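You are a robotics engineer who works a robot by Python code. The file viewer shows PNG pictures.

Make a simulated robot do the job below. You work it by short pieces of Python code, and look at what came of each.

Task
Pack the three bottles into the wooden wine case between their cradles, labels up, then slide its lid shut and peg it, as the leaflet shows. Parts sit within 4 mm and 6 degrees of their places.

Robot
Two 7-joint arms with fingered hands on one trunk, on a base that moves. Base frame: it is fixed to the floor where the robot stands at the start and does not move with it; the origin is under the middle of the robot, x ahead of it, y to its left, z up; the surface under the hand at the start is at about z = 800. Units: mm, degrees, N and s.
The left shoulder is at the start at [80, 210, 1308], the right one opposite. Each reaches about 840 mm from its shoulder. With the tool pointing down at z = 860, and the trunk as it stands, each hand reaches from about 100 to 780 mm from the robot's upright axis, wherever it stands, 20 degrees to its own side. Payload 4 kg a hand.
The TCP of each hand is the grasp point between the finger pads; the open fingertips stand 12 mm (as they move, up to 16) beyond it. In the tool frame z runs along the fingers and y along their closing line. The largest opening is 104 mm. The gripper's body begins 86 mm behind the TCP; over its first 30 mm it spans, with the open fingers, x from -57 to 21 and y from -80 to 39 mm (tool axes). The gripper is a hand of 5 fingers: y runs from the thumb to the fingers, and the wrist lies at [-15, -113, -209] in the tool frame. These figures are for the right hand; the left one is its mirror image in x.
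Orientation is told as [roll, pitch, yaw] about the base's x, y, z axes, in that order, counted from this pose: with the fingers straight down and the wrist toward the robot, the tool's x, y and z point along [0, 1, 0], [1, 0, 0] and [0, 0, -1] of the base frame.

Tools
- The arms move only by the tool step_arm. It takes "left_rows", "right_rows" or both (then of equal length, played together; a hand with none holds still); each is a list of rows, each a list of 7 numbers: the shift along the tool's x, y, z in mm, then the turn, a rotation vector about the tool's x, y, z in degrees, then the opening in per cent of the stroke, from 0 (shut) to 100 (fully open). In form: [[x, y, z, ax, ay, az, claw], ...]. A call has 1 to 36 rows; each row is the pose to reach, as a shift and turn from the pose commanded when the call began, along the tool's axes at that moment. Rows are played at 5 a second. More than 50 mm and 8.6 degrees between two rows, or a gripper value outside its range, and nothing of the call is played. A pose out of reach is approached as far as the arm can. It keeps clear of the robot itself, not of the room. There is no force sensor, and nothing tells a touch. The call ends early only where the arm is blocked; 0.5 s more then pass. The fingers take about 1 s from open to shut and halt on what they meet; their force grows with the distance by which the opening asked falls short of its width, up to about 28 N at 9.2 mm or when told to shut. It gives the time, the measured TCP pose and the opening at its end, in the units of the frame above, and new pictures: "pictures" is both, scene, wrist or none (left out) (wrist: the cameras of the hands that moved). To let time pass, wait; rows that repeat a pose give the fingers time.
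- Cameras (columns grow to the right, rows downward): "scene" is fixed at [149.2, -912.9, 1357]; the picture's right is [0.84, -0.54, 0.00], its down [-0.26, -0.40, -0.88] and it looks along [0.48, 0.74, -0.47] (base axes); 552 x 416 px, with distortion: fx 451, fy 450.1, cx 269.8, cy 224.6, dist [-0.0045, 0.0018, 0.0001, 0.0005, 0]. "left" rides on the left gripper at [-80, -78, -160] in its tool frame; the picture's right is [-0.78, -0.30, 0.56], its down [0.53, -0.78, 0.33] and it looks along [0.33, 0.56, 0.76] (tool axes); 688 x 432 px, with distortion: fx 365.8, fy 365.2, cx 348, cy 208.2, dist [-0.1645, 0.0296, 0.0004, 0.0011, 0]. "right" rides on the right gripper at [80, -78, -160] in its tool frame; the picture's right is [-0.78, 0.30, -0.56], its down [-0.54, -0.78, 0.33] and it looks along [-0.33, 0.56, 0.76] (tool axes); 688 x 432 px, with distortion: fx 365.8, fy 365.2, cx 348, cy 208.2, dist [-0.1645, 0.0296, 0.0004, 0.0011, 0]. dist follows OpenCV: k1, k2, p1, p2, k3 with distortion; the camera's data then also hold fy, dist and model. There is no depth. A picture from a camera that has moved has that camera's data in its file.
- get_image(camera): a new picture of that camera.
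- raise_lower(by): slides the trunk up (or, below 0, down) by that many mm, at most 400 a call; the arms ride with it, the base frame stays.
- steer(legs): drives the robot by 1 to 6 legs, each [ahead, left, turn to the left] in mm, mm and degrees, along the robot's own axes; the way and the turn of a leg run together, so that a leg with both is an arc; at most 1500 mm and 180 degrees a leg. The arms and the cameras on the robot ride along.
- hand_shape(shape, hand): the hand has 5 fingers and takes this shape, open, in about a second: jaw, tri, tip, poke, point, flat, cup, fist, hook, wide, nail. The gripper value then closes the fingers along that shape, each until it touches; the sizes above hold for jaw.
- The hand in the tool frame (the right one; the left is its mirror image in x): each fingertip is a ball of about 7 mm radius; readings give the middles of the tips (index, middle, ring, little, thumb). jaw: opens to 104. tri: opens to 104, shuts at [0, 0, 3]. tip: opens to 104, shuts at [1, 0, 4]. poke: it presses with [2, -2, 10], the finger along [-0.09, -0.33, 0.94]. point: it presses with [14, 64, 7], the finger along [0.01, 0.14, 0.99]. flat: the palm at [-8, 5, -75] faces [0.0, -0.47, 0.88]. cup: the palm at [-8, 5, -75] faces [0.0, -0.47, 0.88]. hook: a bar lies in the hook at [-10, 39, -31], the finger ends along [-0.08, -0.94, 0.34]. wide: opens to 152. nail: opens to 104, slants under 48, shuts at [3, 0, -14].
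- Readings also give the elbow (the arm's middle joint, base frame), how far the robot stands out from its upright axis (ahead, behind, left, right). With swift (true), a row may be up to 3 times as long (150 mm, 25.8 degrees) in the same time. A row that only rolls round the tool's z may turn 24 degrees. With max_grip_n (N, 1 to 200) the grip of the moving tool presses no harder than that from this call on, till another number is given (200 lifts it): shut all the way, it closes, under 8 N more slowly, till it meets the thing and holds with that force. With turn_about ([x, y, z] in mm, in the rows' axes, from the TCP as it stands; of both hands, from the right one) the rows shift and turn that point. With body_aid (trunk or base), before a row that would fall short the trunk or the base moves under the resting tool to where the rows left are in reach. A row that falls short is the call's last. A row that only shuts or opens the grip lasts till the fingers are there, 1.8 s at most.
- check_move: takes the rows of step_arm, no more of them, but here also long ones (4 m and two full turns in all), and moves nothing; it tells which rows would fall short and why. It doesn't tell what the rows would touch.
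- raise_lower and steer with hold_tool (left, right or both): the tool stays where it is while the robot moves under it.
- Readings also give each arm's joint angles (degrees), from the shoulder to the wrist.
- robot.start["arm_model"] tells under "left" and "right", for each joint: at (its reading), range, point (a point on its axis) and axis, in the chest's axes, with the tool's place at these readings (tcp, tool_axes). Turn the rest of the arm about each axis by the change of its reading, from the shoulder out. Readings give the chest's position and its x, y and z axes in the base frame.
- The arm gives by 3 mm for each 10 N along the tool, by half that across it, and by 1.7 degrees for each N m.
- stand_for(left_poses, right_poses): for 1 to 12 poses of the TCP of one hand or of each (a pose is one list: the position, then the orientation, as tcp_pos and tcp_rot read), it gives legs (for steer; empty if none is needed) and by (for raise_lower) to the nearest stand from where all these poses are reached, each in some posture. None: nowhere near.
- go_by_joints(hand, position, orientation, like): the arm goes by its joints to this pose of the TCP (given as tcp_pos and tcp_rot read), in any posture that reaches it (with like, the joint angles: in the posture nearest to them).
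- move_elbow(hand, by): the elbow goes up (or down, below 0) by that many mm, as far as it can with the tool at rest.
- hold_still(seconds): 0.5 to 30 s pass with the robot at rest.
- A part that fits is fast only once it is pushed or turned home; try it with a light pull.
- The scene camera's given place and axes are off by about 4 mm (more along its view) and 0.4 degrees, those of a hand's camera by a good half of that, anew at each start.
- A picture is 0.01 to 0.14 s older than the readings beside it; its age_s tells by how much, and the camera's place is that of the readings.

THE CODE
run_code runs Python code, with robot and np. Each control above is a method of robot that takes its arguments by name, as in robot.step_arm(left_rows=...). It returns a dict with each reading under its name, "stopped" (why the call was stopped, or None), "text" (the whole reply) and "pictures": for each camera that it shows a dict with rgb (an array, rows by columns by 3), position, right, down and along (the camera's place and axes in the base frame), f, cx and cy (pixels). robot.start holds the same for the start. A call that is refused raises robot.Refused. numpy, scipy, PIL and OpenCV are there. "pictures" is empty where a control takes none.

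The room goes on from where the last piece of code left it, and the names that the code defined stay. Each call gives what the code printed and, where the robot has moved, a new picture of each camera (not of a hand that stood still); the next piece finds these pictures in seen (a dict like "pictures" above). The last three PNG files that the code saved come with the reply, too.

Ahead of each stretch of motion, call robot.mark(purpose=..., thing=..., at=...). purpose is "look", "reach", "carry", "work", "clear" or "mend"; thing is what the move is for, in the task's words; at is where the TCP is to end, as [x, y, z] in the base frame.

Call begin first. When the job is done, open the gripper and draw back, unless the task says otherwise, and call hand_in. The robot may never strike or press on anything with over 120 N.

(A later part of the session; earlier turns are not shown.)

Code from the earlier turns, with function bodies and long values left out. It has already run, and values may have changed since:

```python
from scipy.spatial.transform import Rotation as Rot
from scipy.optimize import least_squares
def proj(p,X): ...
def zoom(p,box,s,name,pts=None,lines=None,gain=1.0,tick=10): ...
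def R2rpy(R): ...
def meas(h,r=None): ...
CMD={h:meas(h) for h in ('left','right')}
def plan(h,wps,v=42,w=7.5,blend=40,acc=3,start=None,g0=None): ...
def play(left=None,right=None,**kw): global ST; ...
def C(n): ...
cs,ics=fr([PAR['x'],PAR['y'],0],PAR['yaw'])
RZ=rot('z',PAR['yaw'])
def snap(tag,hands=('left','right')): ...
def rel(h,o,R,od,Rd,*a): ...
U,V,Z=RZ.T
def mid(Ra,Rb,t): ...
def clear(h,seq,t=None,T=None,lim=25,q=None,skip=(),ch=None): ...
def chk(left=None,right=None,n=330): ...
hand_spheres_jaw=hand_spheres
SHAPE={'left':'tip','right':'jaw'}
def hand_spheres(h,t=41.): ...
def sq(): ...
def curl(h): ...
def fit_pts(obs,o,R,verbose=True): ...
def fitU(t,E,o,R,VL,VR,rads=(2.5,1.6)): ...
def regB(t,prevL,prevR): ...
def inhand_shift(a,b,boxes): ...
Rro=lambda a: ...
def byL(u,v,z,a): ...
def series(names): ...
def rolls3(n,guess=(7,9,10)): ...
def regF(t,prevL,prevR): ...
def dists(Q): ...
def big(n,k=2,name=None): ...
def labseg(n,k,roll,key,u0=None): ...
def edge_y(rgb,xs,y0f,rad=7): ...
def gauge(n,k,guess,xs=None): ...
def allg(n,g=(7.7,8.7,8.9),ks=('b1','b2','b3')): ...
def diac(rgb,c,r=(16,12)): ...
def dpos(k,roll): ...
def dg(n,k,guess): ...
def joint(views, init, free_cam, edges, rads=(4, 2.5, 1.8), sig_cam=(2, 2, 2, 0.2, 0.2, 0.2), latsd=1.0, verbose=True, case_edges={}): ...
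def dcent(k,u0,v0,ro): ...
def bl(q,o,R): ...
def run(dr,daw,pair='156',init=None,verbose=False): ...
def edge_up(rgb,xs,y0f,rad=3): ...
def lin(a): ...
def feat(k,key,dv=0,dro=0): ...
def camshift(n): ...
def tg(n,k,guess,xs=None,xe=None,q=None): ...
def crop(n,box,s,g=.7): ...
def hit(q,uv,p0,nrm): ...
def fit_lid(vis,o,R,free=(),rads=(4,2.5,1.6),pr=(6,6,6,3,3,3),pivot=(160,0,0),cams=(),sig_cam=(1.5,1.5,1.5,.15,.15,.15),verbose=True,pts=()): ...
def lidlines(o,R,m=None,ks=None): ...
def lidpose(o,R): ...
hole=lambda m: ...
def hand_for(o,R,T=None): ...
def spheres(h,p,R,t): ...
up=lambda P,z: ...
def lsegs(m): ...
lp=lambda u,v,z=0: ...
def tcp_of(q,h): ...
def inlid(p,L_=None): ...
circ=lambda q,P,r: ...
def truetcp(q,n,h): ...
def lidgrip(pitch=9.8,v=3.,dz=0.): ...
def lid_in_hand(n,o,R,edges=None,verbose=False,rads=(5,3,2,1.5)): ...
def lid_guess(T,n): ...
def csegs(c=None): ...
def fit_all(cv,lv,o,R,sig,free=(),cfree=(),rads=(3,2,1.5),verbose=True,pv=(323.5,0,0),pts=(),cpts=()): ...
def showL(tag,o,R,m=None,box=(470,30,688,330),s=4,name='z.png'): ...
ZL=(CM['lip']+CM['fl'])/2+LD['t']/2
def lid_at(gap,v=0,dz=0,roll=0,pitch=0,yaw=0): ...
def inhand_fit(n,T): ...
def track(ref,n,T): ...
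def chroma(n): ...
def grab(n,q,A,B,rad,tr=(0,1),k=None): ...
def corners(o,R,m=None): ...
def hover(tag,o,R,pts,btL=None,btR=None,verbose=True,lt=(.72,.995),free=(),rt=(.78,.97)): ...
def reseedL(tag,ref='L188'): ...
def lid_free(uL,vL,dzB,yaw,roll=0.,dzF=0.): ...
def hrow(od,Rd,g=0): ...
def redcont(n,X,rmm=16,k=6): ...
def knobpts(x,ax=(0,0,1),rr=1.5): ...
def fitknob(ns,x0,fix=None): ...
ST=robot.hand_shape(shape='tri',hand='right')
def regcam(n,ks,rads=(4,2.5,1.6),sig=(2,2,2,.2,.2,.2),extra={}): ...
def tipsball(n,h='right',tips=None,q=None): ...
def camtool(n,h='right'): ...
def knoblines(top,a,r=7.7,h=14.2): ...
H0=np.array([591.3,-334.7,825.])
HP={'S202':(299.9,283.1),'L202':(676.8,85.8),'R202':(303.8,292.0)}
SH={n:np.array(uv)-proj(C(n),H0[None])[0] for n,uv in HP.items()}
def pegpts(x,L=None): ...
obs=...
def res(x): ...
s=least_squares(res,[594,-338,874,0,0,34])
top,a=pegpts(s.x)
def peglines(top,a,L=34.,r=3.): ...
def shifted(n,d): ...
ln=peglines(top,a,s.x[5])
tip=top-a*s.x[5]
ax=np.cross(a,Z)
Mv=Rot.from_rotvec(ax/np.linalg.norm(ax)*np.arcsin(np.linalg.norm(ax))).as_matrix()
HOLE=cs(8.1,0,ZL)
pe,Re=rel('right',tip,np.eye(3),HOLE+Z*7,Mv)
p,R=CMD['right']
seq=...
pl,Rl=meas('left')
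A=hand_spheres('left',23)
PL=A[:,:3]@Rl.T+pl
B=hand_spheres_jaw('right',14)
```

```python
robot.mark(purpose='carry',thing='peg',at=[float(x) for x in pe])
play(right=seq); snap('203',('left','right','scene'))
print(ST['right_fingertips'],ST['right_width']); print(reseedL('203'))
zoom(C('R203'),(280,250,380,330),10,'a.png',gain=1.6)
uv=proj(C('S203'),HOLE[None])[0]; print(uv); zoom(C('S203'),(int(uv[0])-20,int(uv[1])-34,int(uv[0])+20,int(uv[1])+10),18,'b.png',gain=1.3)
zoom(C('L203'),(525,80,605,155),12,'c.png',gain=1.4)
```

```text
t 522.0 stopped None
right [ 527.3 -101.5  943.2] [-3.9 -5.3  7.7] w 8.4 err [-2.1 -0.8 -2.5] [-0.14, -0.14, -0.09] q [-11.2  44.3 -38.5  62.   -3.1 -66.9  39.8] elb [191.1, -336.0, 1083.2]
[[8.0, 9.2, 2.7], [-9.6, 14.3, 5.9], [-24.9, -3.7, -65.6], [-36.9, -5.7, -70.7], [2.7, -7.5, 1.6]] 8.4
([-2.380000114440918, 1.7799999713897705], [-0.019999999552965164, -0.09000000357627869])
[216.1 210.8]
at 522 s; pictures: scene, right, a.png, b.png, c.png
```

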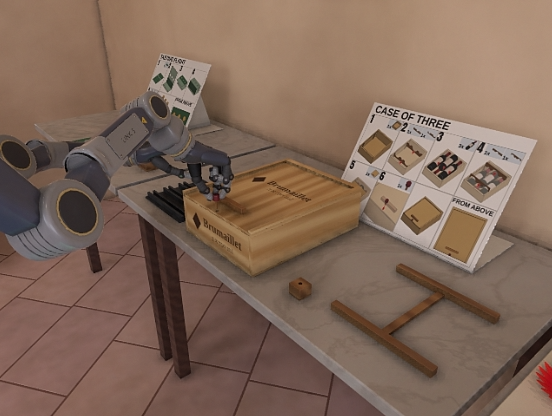

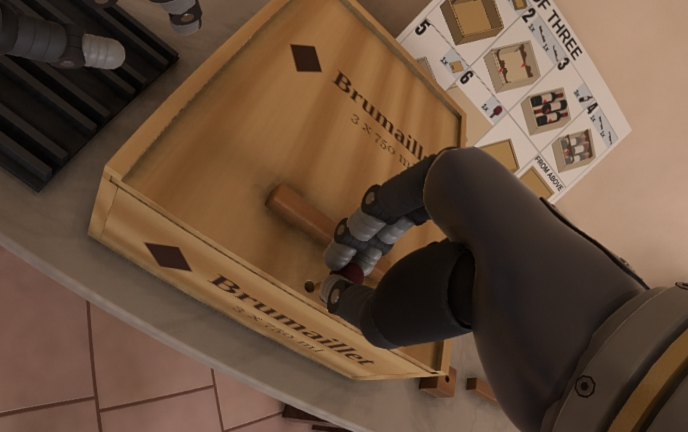

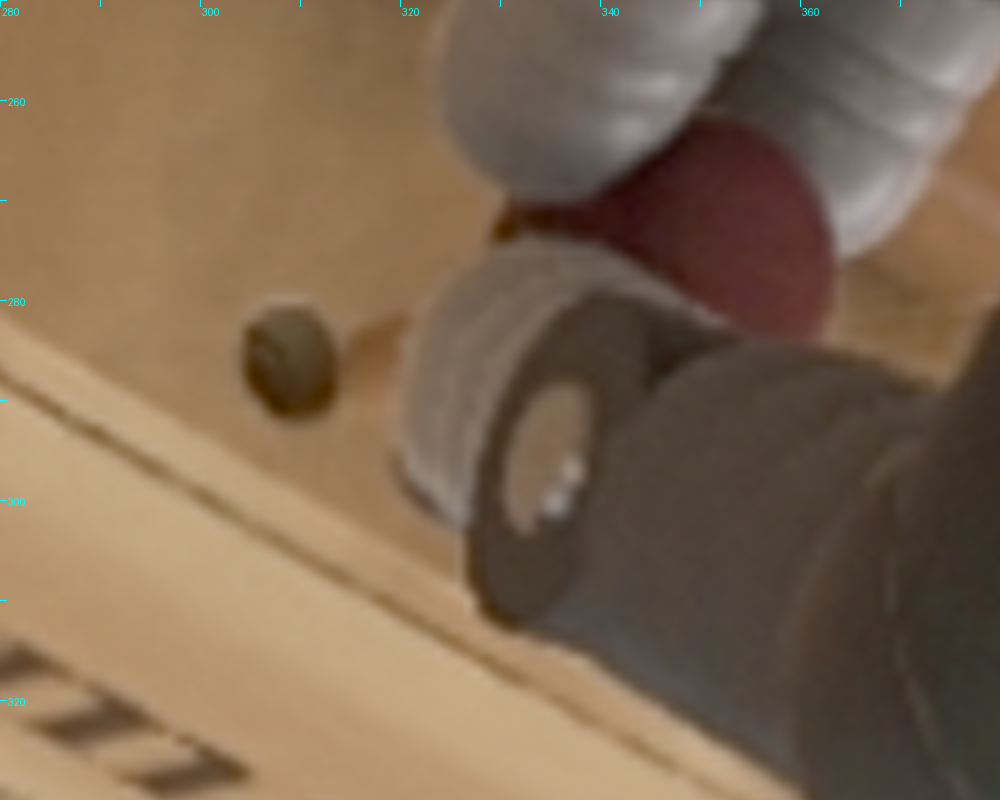

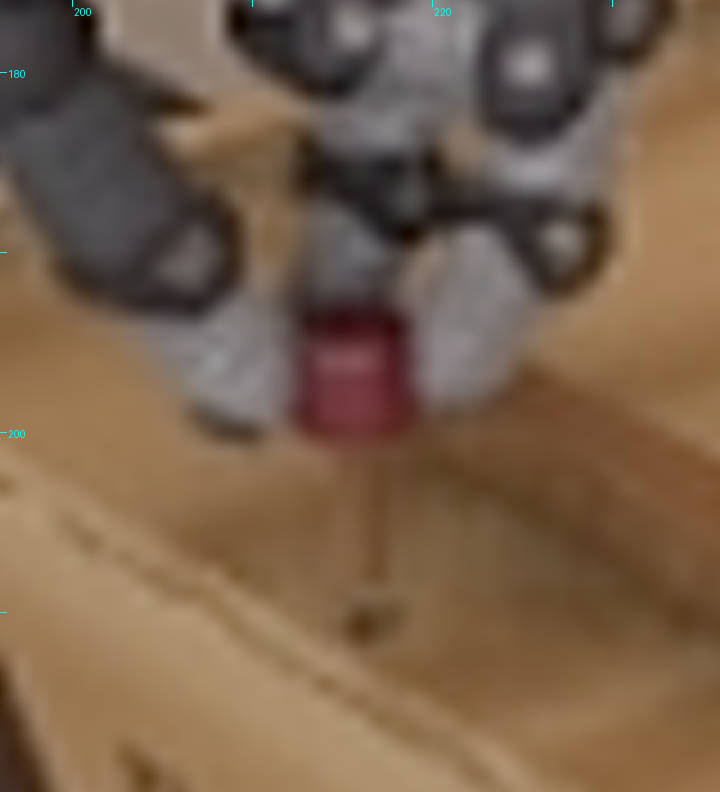

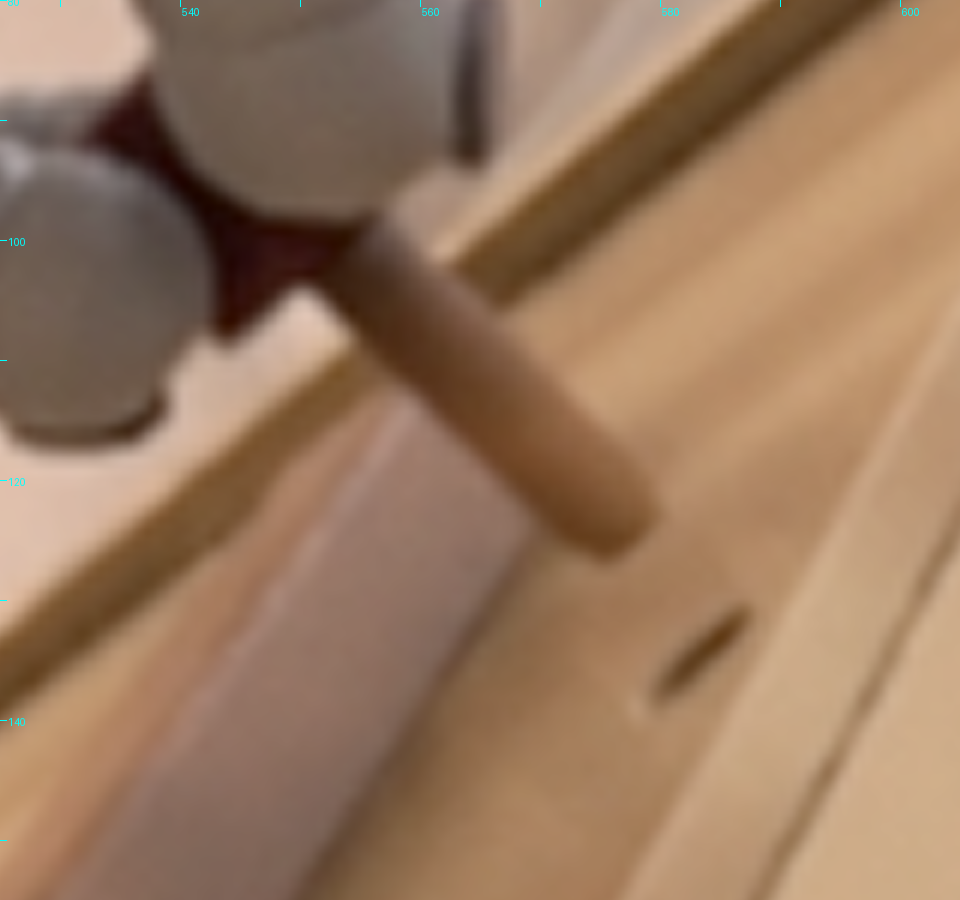

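```python
def fitpeg(tag,HP,obs,lin_,x0):
    SH={n:np.array(uv)-proj(C(n),HOLE[None])[0] for n,uv in HP.items()}
    def res(x):
        top,a=pegpts(x); r=[(x[5]-32.5)/1.]
        for n,s_,uv,sg in obs: r+=list((proj(C(n),(top-a*(x[5] if s_ is None else s_))[None])[0]+SH[n]-uv)/sg)
        for n,uv,sg in lin_:
            P=proj(C(n),np.array([top-a*12,top-a*x[5]]))+SH[n]; d=P[1]-P[0]; d/=np.linalg.norm(d); e=np.array(uv)-P[0]; r.append((d[0]*e[1]-d[1]*e[0])/sg)
        return r
    s=least_squares(res,x0); top,a=pegpts(s.x); tip=top-a*s.x[5]; sd=np.sqrt(np.diag(np.linalg.inv(s.jac.T@s.jac)))
    print('SH',SH,'\nres',np.round(s.fun,1),'sd',sd.round(1)); print('tip-hole (u,v,z)',((tip-HOLE)@RZ).round(2),'top',((top-HOLE)@RZ).round(2),'lean u,v',np.degrees(a@RZ)[:2].round(1),'L',s.x[5].round(1))
    return top,a,tip,SH,s.x
top,a,tip,SH,xp=fitpeg('203',{'R203':(309.0,286.2),'L203':(583.6,134.4),'S203':(216.3,210.6)},
  [('L203',None,(578.0,125.0),.4),('R203',0,(351.5,275.3),.7),('R203',None,(317.3,287.6),.8),('S203',0,(215.7,194.8),.5)],
  [('L203',(553.7,100.9),.3),('L203',(567.5,114.4),.3),('S203',(216.2,205),.4),('S203',(215.6,199),.4)],np.r_[HOLE+Z*38,0,0,32.5])
ln=peglines(top,a,xp[5],r=2.8); th=np.linspace(0,6.3,40); hl=[HOLE+3.3*(np.outer(np.cos(th),U)+np.outer(np.sin(th),V)),np.linspace(HOLE,HOLE+Z*38,5)]
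zoom(shifted('R203',SH['R203']),(295,255,370,305),13,'a.png',gain=1.6,lines=ln+hl)
zoom(shifted('L203',SH['L203']),(525,75,605,150),12,'c.png',gain=1.4,lines=ln+hl)
zoom(C('R203'),(298,274,328,300),30,'b.png',gain=1.6)
```

```text
SH {'R203': array([-2.9, -1.9]), 'L203': array([0.3, 1.5]), 'S203': array([ 0.2, -0.2])} 
res [-0.1  0.4 -0.2  0.  -0.8 -0.1 -1.2 -0.5  0.4  0.4  0.  -0.1  0.3] sd [0.4 0.5 0.6 1.2 1.2 0.6]
tip-hole (u,v,z) [-0.7 -2.1  6.5] top [-0.9 -2.2 38.8] lean u,v [-0.4 -0.1] L 32.4
at 522 s; pictures: a.png, c.png, b.png
```

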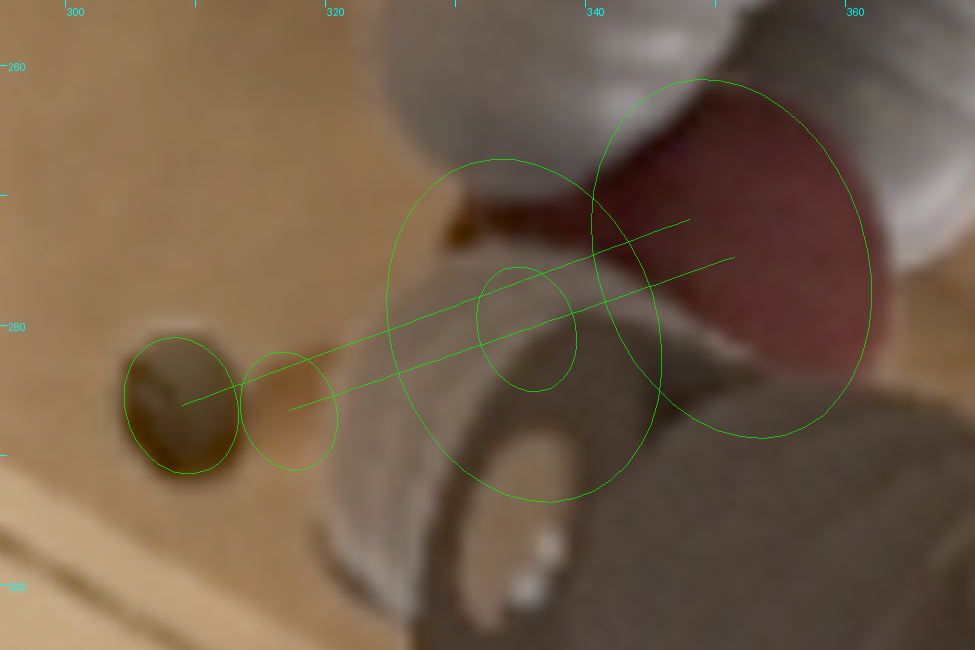

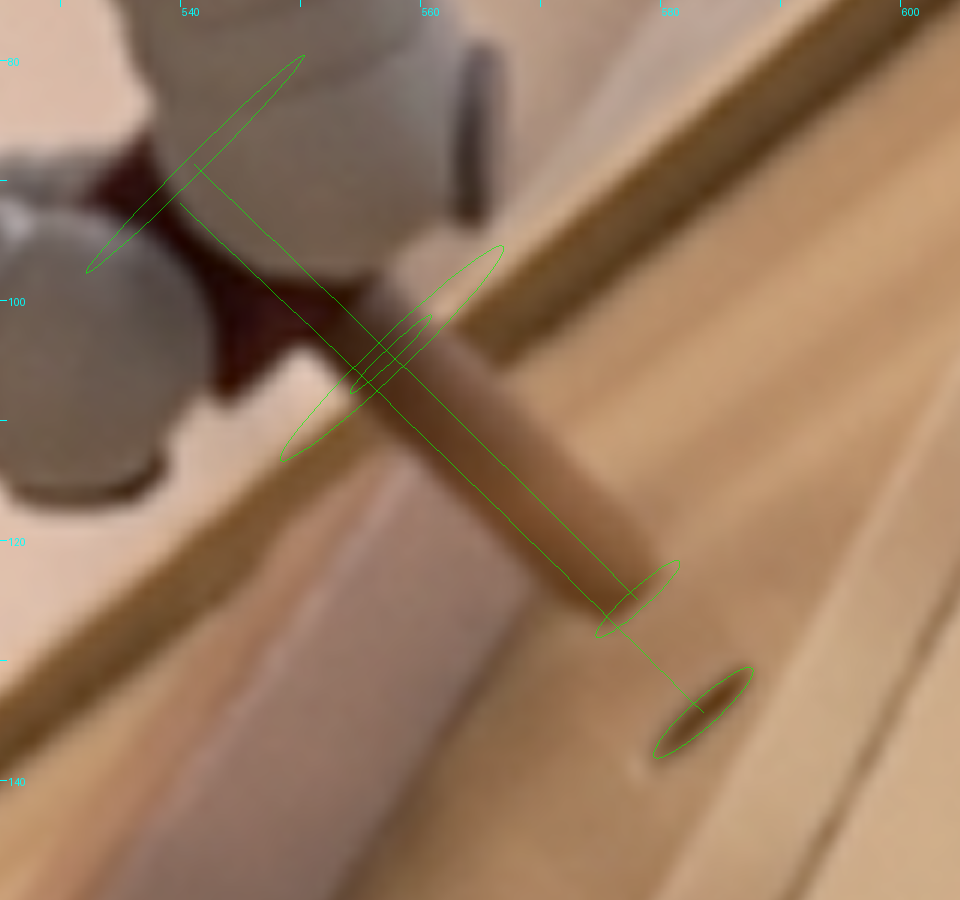

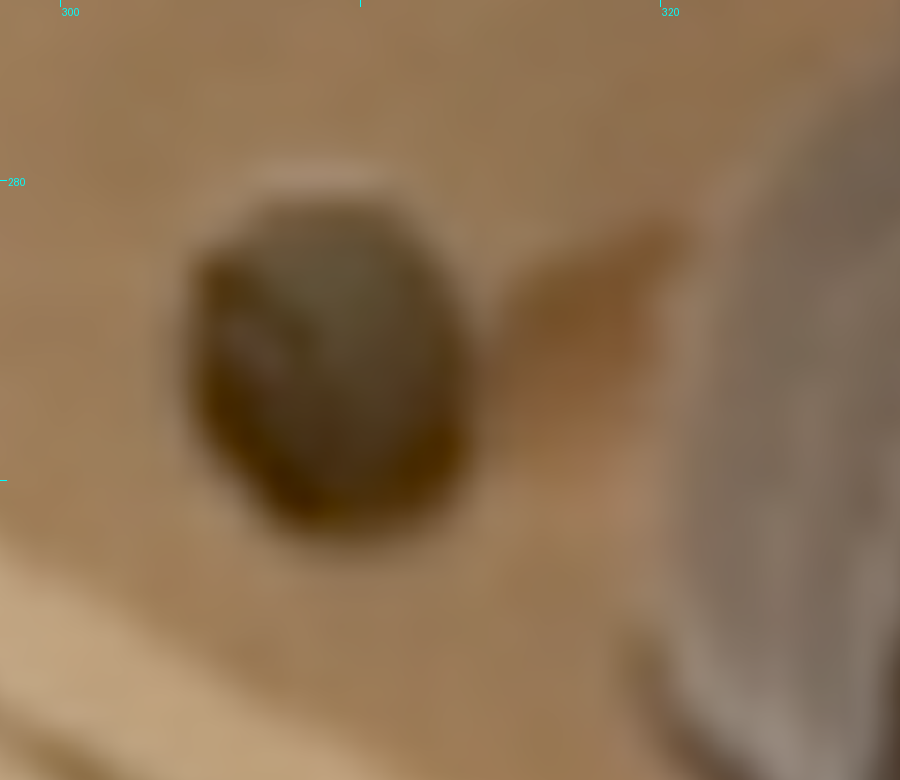

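```python
p,R=CMD['right']; d=U*.7+V*2.1-Z*5
seq=[(p+U*.5+V*1.6-Z*2.5,R,0.),(p+d,R,0.)]
robot.mark(purpose='carry',thing='peg',at=[float(x) for x in p+d])
play(right=seq); snap('204',('left','right','scene'))
print(reseedL('204'))
zoom(C('R204'),(300,270,336,302),26,'a.png',gain=1.6)
zoom(C('S204'),(200,188,232,218),24,'b.png',gain=1.3)
zoom(C('L204'),(535,90,605,150),14,'c.png',gain=1.4)
```

```text
t 522.8 stopped None
right [529.1 -97.9 938.3] [-3.9 -5.4  7.7] w 8.4 err [-0.7  0.6 -2.4] [-0.13, -0.24, -0.09] q [-11.5  44.2 -38.6  61.2  -3.4 -66.1  40.3] elb [190.9, -330.4, 1084.2]
([-2.5799999237060547, 1.7100000381469727], [-0.03999999910593033, -0.12999999523162842])
at 523 s; pictures: scene, right, a.png, b.png, c.png
```

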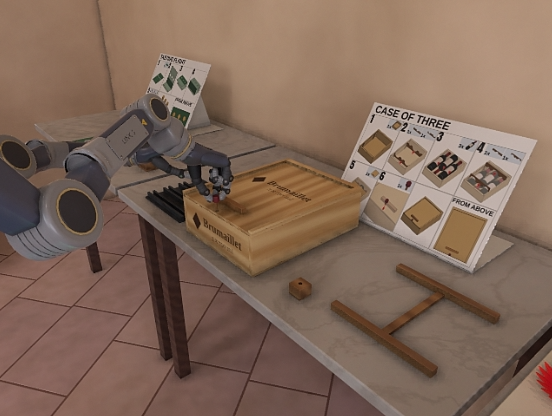

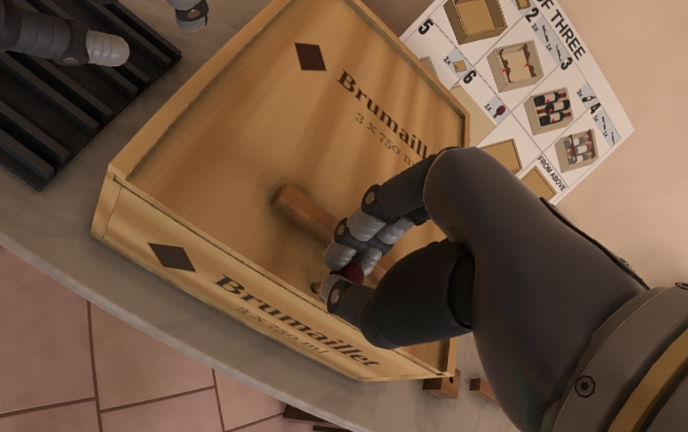

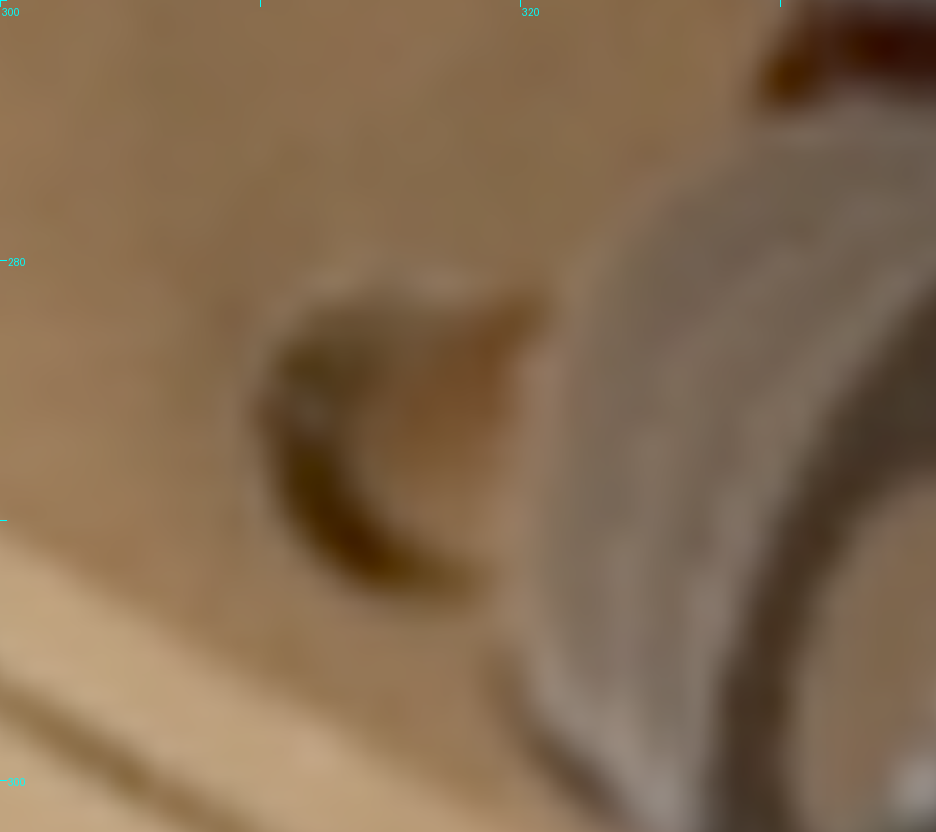

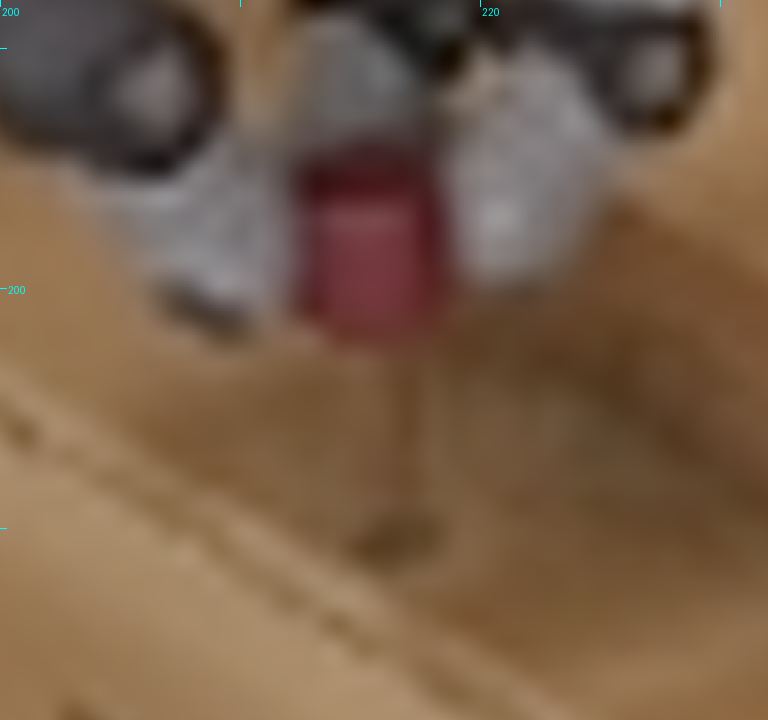

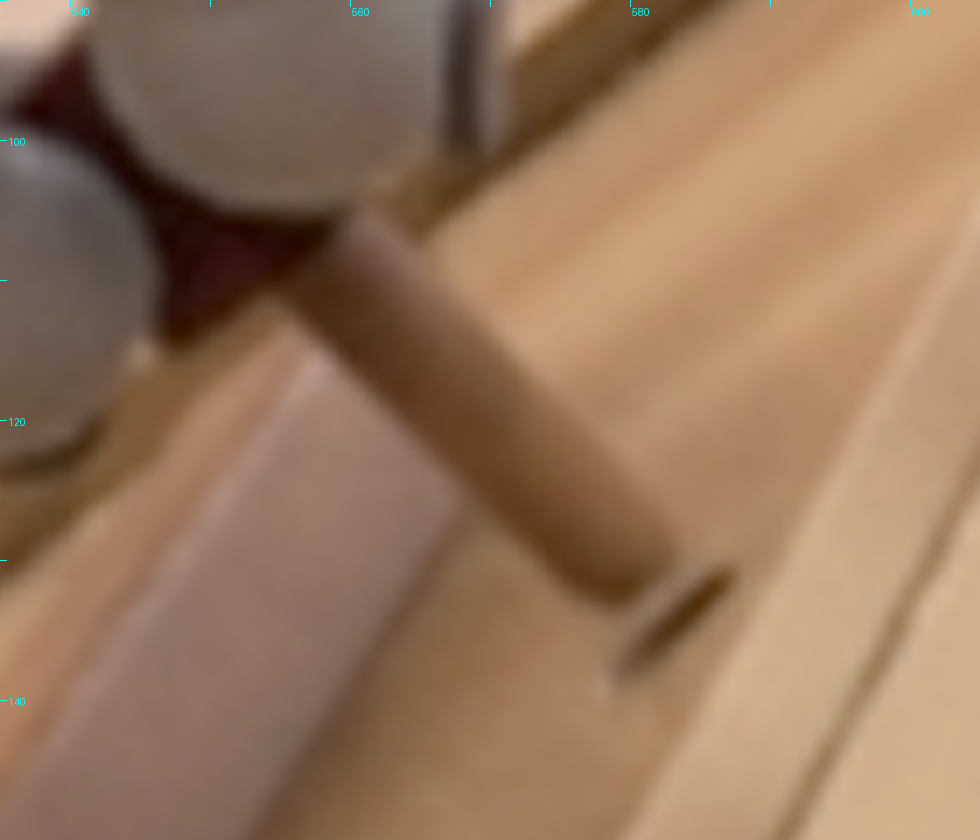

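```python
top,a,tip,SH,xp=fitpeg('204',{'R204':(315.0,287.1),'L204':(583.4,134.3),'S204':(216.3,210.6)},
  [('L204',None,(581.3,131.4),.4),('R204',0,(351.5,275.3),.7),('R204',None,(317.3,287.2),.6),('S204',0,(215.5,196.3),.5)],
  [('L204',(557.2,107.8),.3),('L204',(571.5,121.6),.3),('S204',(216.0,206),.4),('S204',(215.5,200),.4)],np.r_[HOLE+Z*34,0,0,32.5])
ln=peglines(top,a,xp[5],r=3)[2:]
zoom(shifted('R204',SH['R204']),(300,270,336,302),26,'a.png',gain=1.6,lines=ln+hl)
zoom(shifted('L204',SH['L204']),(535,90,605,150),14,'c.png',gain=1.4,lines=ln+hl)
```

```text
SH {'R204': array([-2.5, -2.7]), 'L204': array([0.2, 1.5]), 'S204': array([ 0.2, -0.2])} 
res [-0.1  0.2 -0.1  0.  -0.7  0.  -0.4 -0.3  0.3  0.5 -0.2 -0.1  0.2] sd [0.4 0.4 0.6 1.1 1.1 0.6]
tip-hole (u,v,z) [-0.3 -0.3  2.2] top [-0.2 -0.3 34.5] lean u,v [ 0.1 -0.1] L 32.4
at 523 s; pictures: a.png, c.png
```

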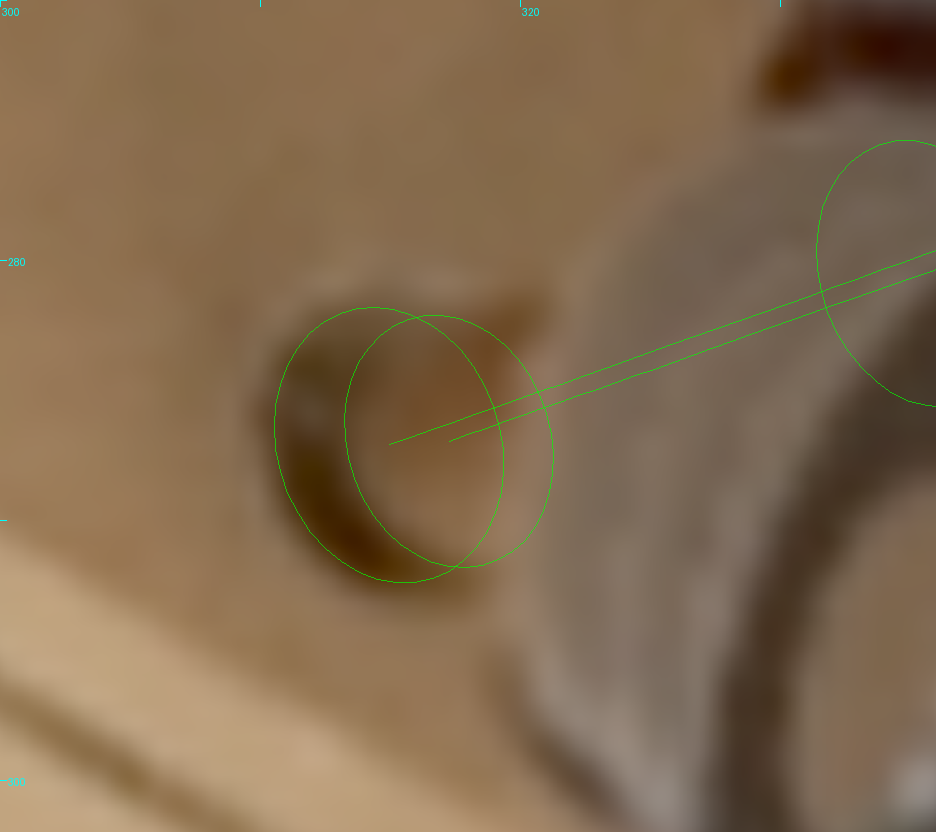

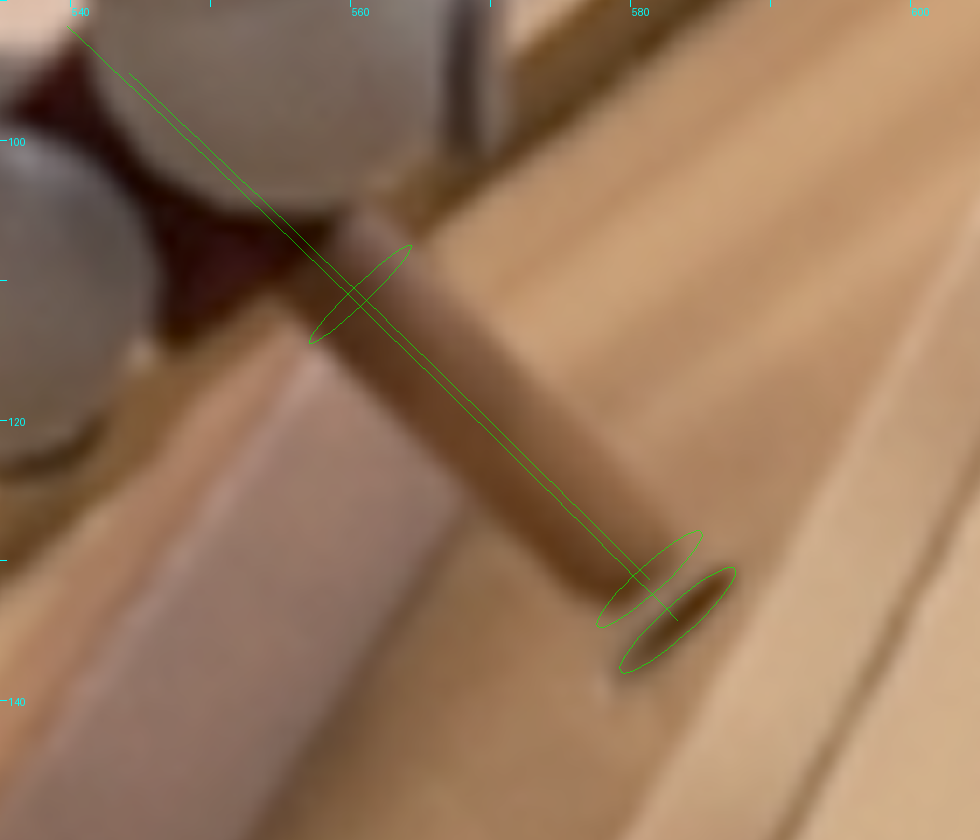

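```python
p,R=CMD['right']; p=p+U*.2+V*.1; P204=meas('right')[0]
seq=[(p-Z*d,R,0.) for d in (3.5,7.5,12)]
robot.mark(purpose='work',thing='peg',at=[float(x) for x in seq[-1][0]])
play(right=seq); snap('205',('left','right'))
zoom(C('R205'),(290,240,380,320),10,'a.png',gain=1.6)
zoom(C('L205'),(535,90,605,150),14,'c.png',gain=1.4)
print(ST['right_fingertips'],meas('right')[0]-P204)
```

```text
t 523.9 stopped None
right [529.2 -98.7 929.2] [-4.  -5.4  7.7] w 8.5 err [-0.8 -0.3  0.5] [-0.22, -0.25, -0.09] q [-11.7  43.7 -38.7  59.8  -4.  -64.4  40.9] elb [187.5, -333.5, 1081.9]
[[8.0, 9.2, 2.7], [-9.6, 14.3, 5.9], [-24.9, -3.7, -65.6], [-36.9, -5.7, -70.7], [2.7, -7.5, 1.6]] [ 0.1 -0.8 -9.1]
at 524 s; pictures: scene, right, a.png, c.png
```

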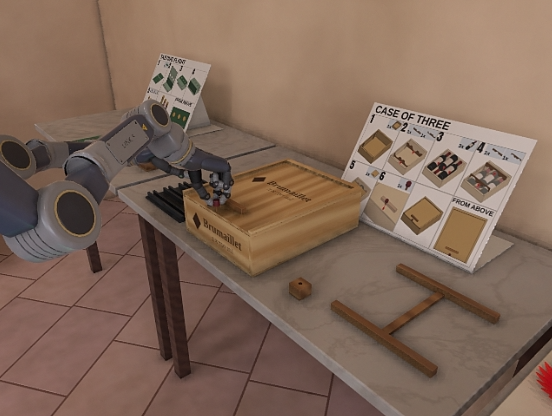

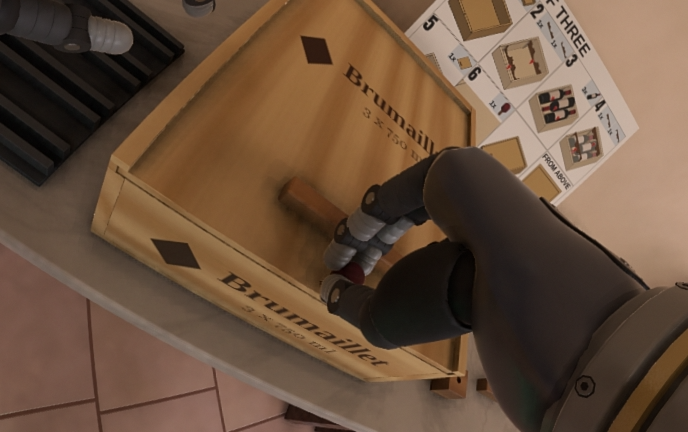

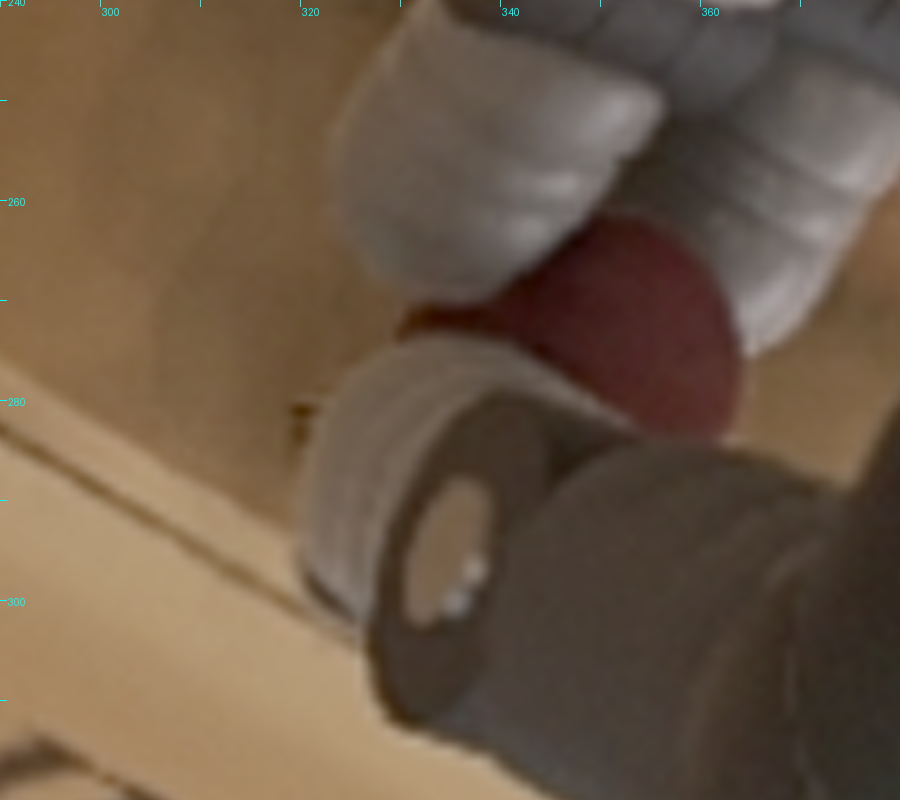

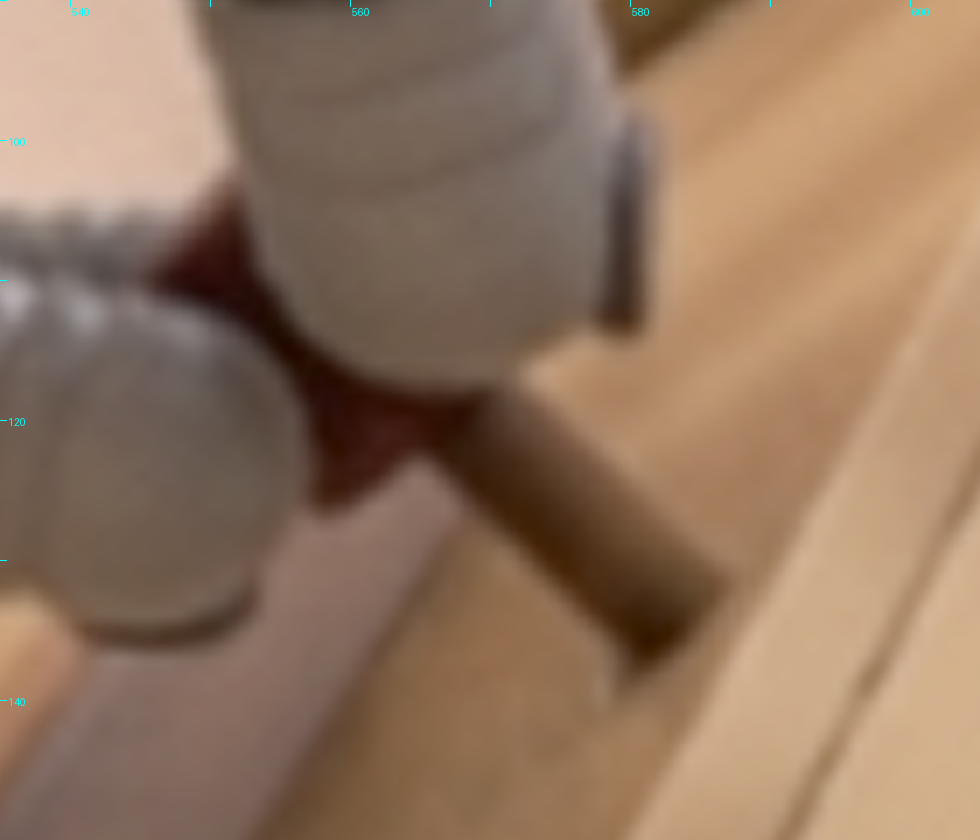

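```python
p,R=CMD['right']
seq=[(p-Z*d,R,0.) for d in (5,10,13.5,15.5)]
robot.mark(purpose='work',thing='peg',at=[float(x) for x in seq[-1][0]])
play(right=seq); snap('206',('left','right','scene'))
zoom(C('R206'),(290,240,380,320),10,'a.png',gain=1.6)
zoom(C('S206'),(200,192,232,222),24,'b.png',gain=1.3)
zoom(C('L206'),(545,100,615,160),14,'c.png',gain=1.6)
print(ST['right_fingertips'],meas('right')[0]-P204)
```

```text
t 525.1 stopped None
right [530.  -97.6 918.7] [-3.8 -5.9  7.7] w 9.3 err [-0.   0.8  5.5] [0.04, -0.72, -0.08] q [-12.1  43.2 -38.7  58.   -4.7 -62.2  41.8] elb [187.2, -329.6, 1078.5]
[[7.7, 6.9, 1.9], [-10.3, 13.1, 4.0], [-24.9, -3.7, -65.6], [-36.9, -5.7, -70.7], [3.0, -7.1, 1.8]] [  0.9   0.3 -19.6]
at 525 s; pictures: scene, right, a.png, b.png, c.png
```

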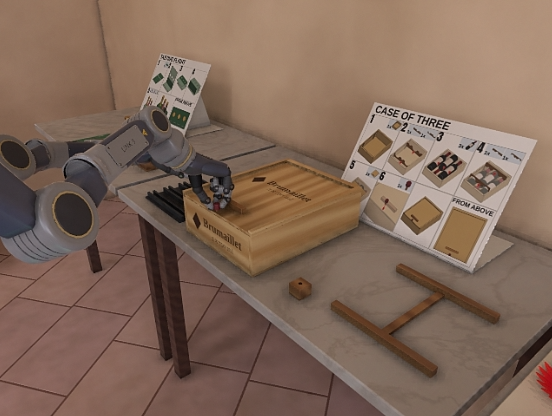

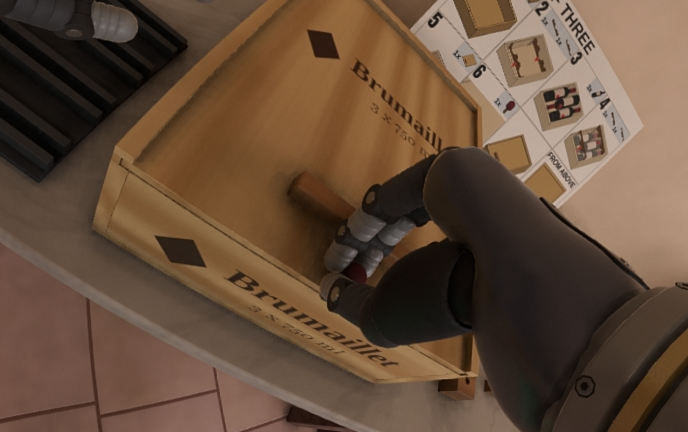

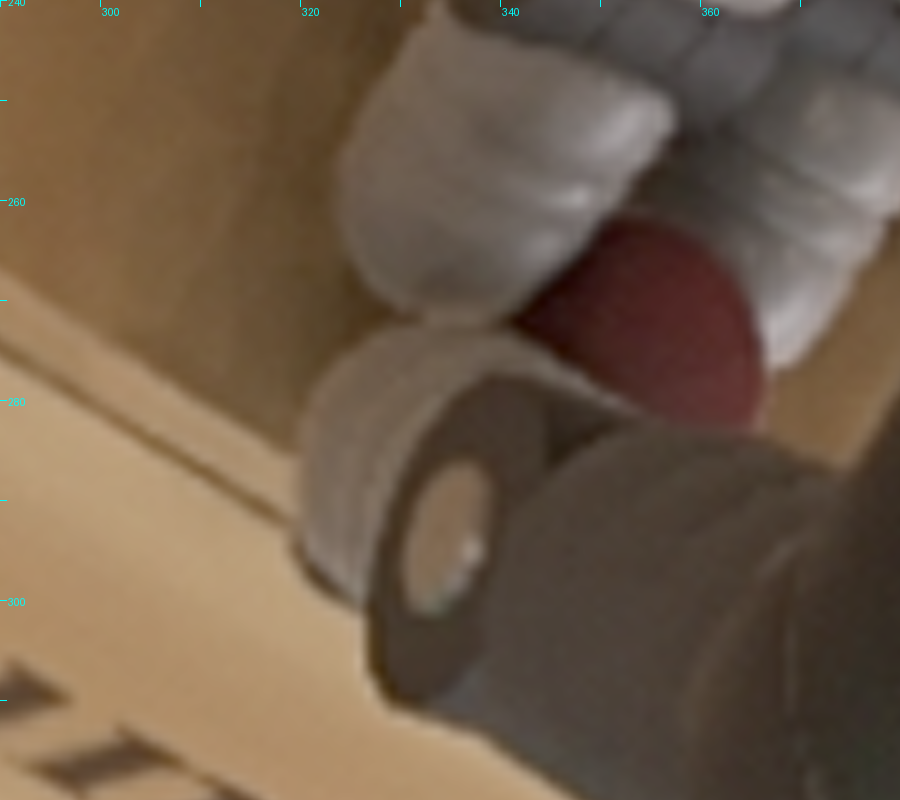

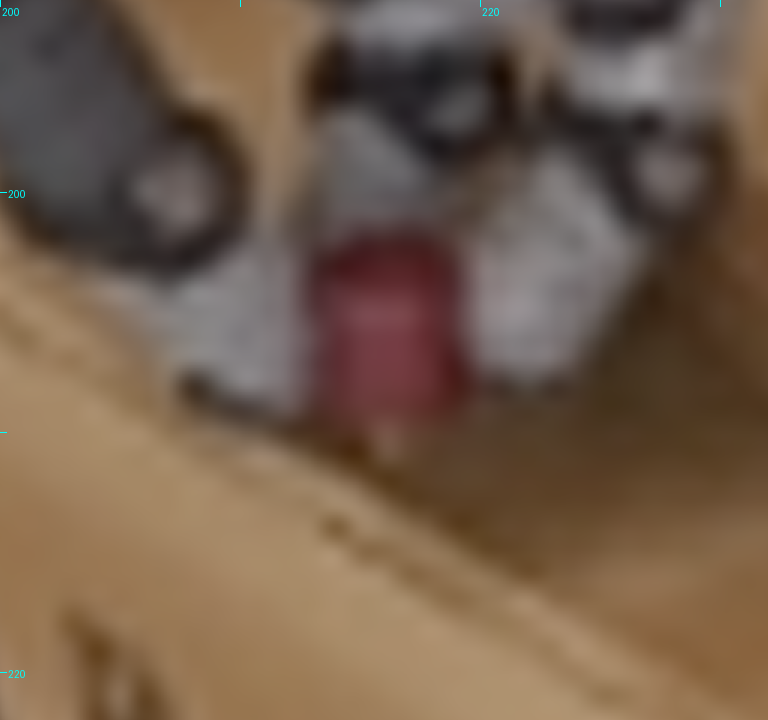

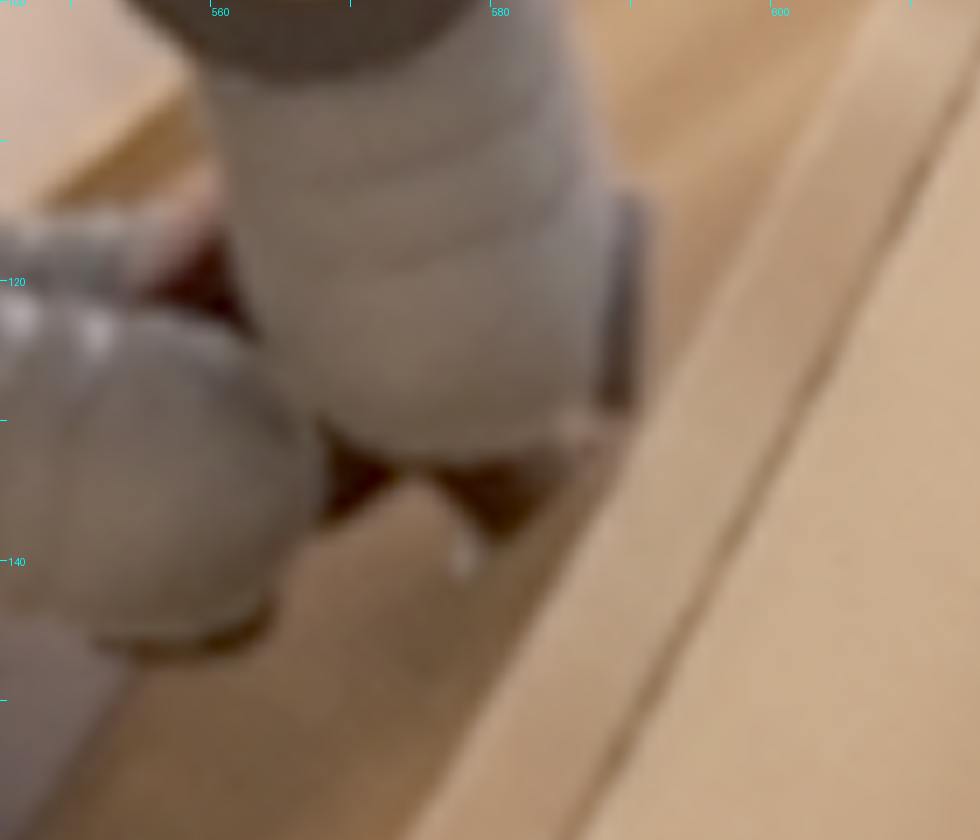

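```python
p,R=CMD['right']; sd=R@np.array([-3,1.9,0]); sd[2]=0
seq=[(p+Z*2.5,R,20.),(p+Z*5,R,22.),(p+Z*13,R,22.),(p+Z*22+sd*.6,R,20.),(p+Z*26+sd,R,10.),(p+Z*26+sd,R,0.)]
robot.mark(purpose='reach',thing='peg',at=[float(x) for x in seq[-1][0]])
play(right=seq,max_grip_n=200); snap('207',('left','right','scene'))
zoom(C('R207'),(290,240,380,320),10,'a.png',gain=1.6)
zoom(C('S207'),(200,186,232,220),24,'b.png',gain=1.3)
zoom(C('L207'),(525,85,605,155),12,'c.png',gain=1.6)
print(ST['right_fingertips'],meas('right')[0]-P204)
```

```text
t 527.2 stopped None
right [ 529.8 -100.6  937.7] [-3.8 -5.2  7.6] w 0.0 err [-2.5  0.5 -1.5] [-0.05, -0.02, -0.18] q [-11.5  44.  -38.   60.9  -3.6 -65.7  39.8] elb [190.1, -334.2, 1080.0]
[[9.3, 3.9, 4.0], [-9.2, 4.2, 4.0], [-24.6, -6.7, -55.1], [-35.9, -8.1, -61.9], [0.4, -4.7, 3.2]] [ 0.7 -2.7 -0.6]
at 527 s; pictures: scene, right, a.png, b.png, c.png
```

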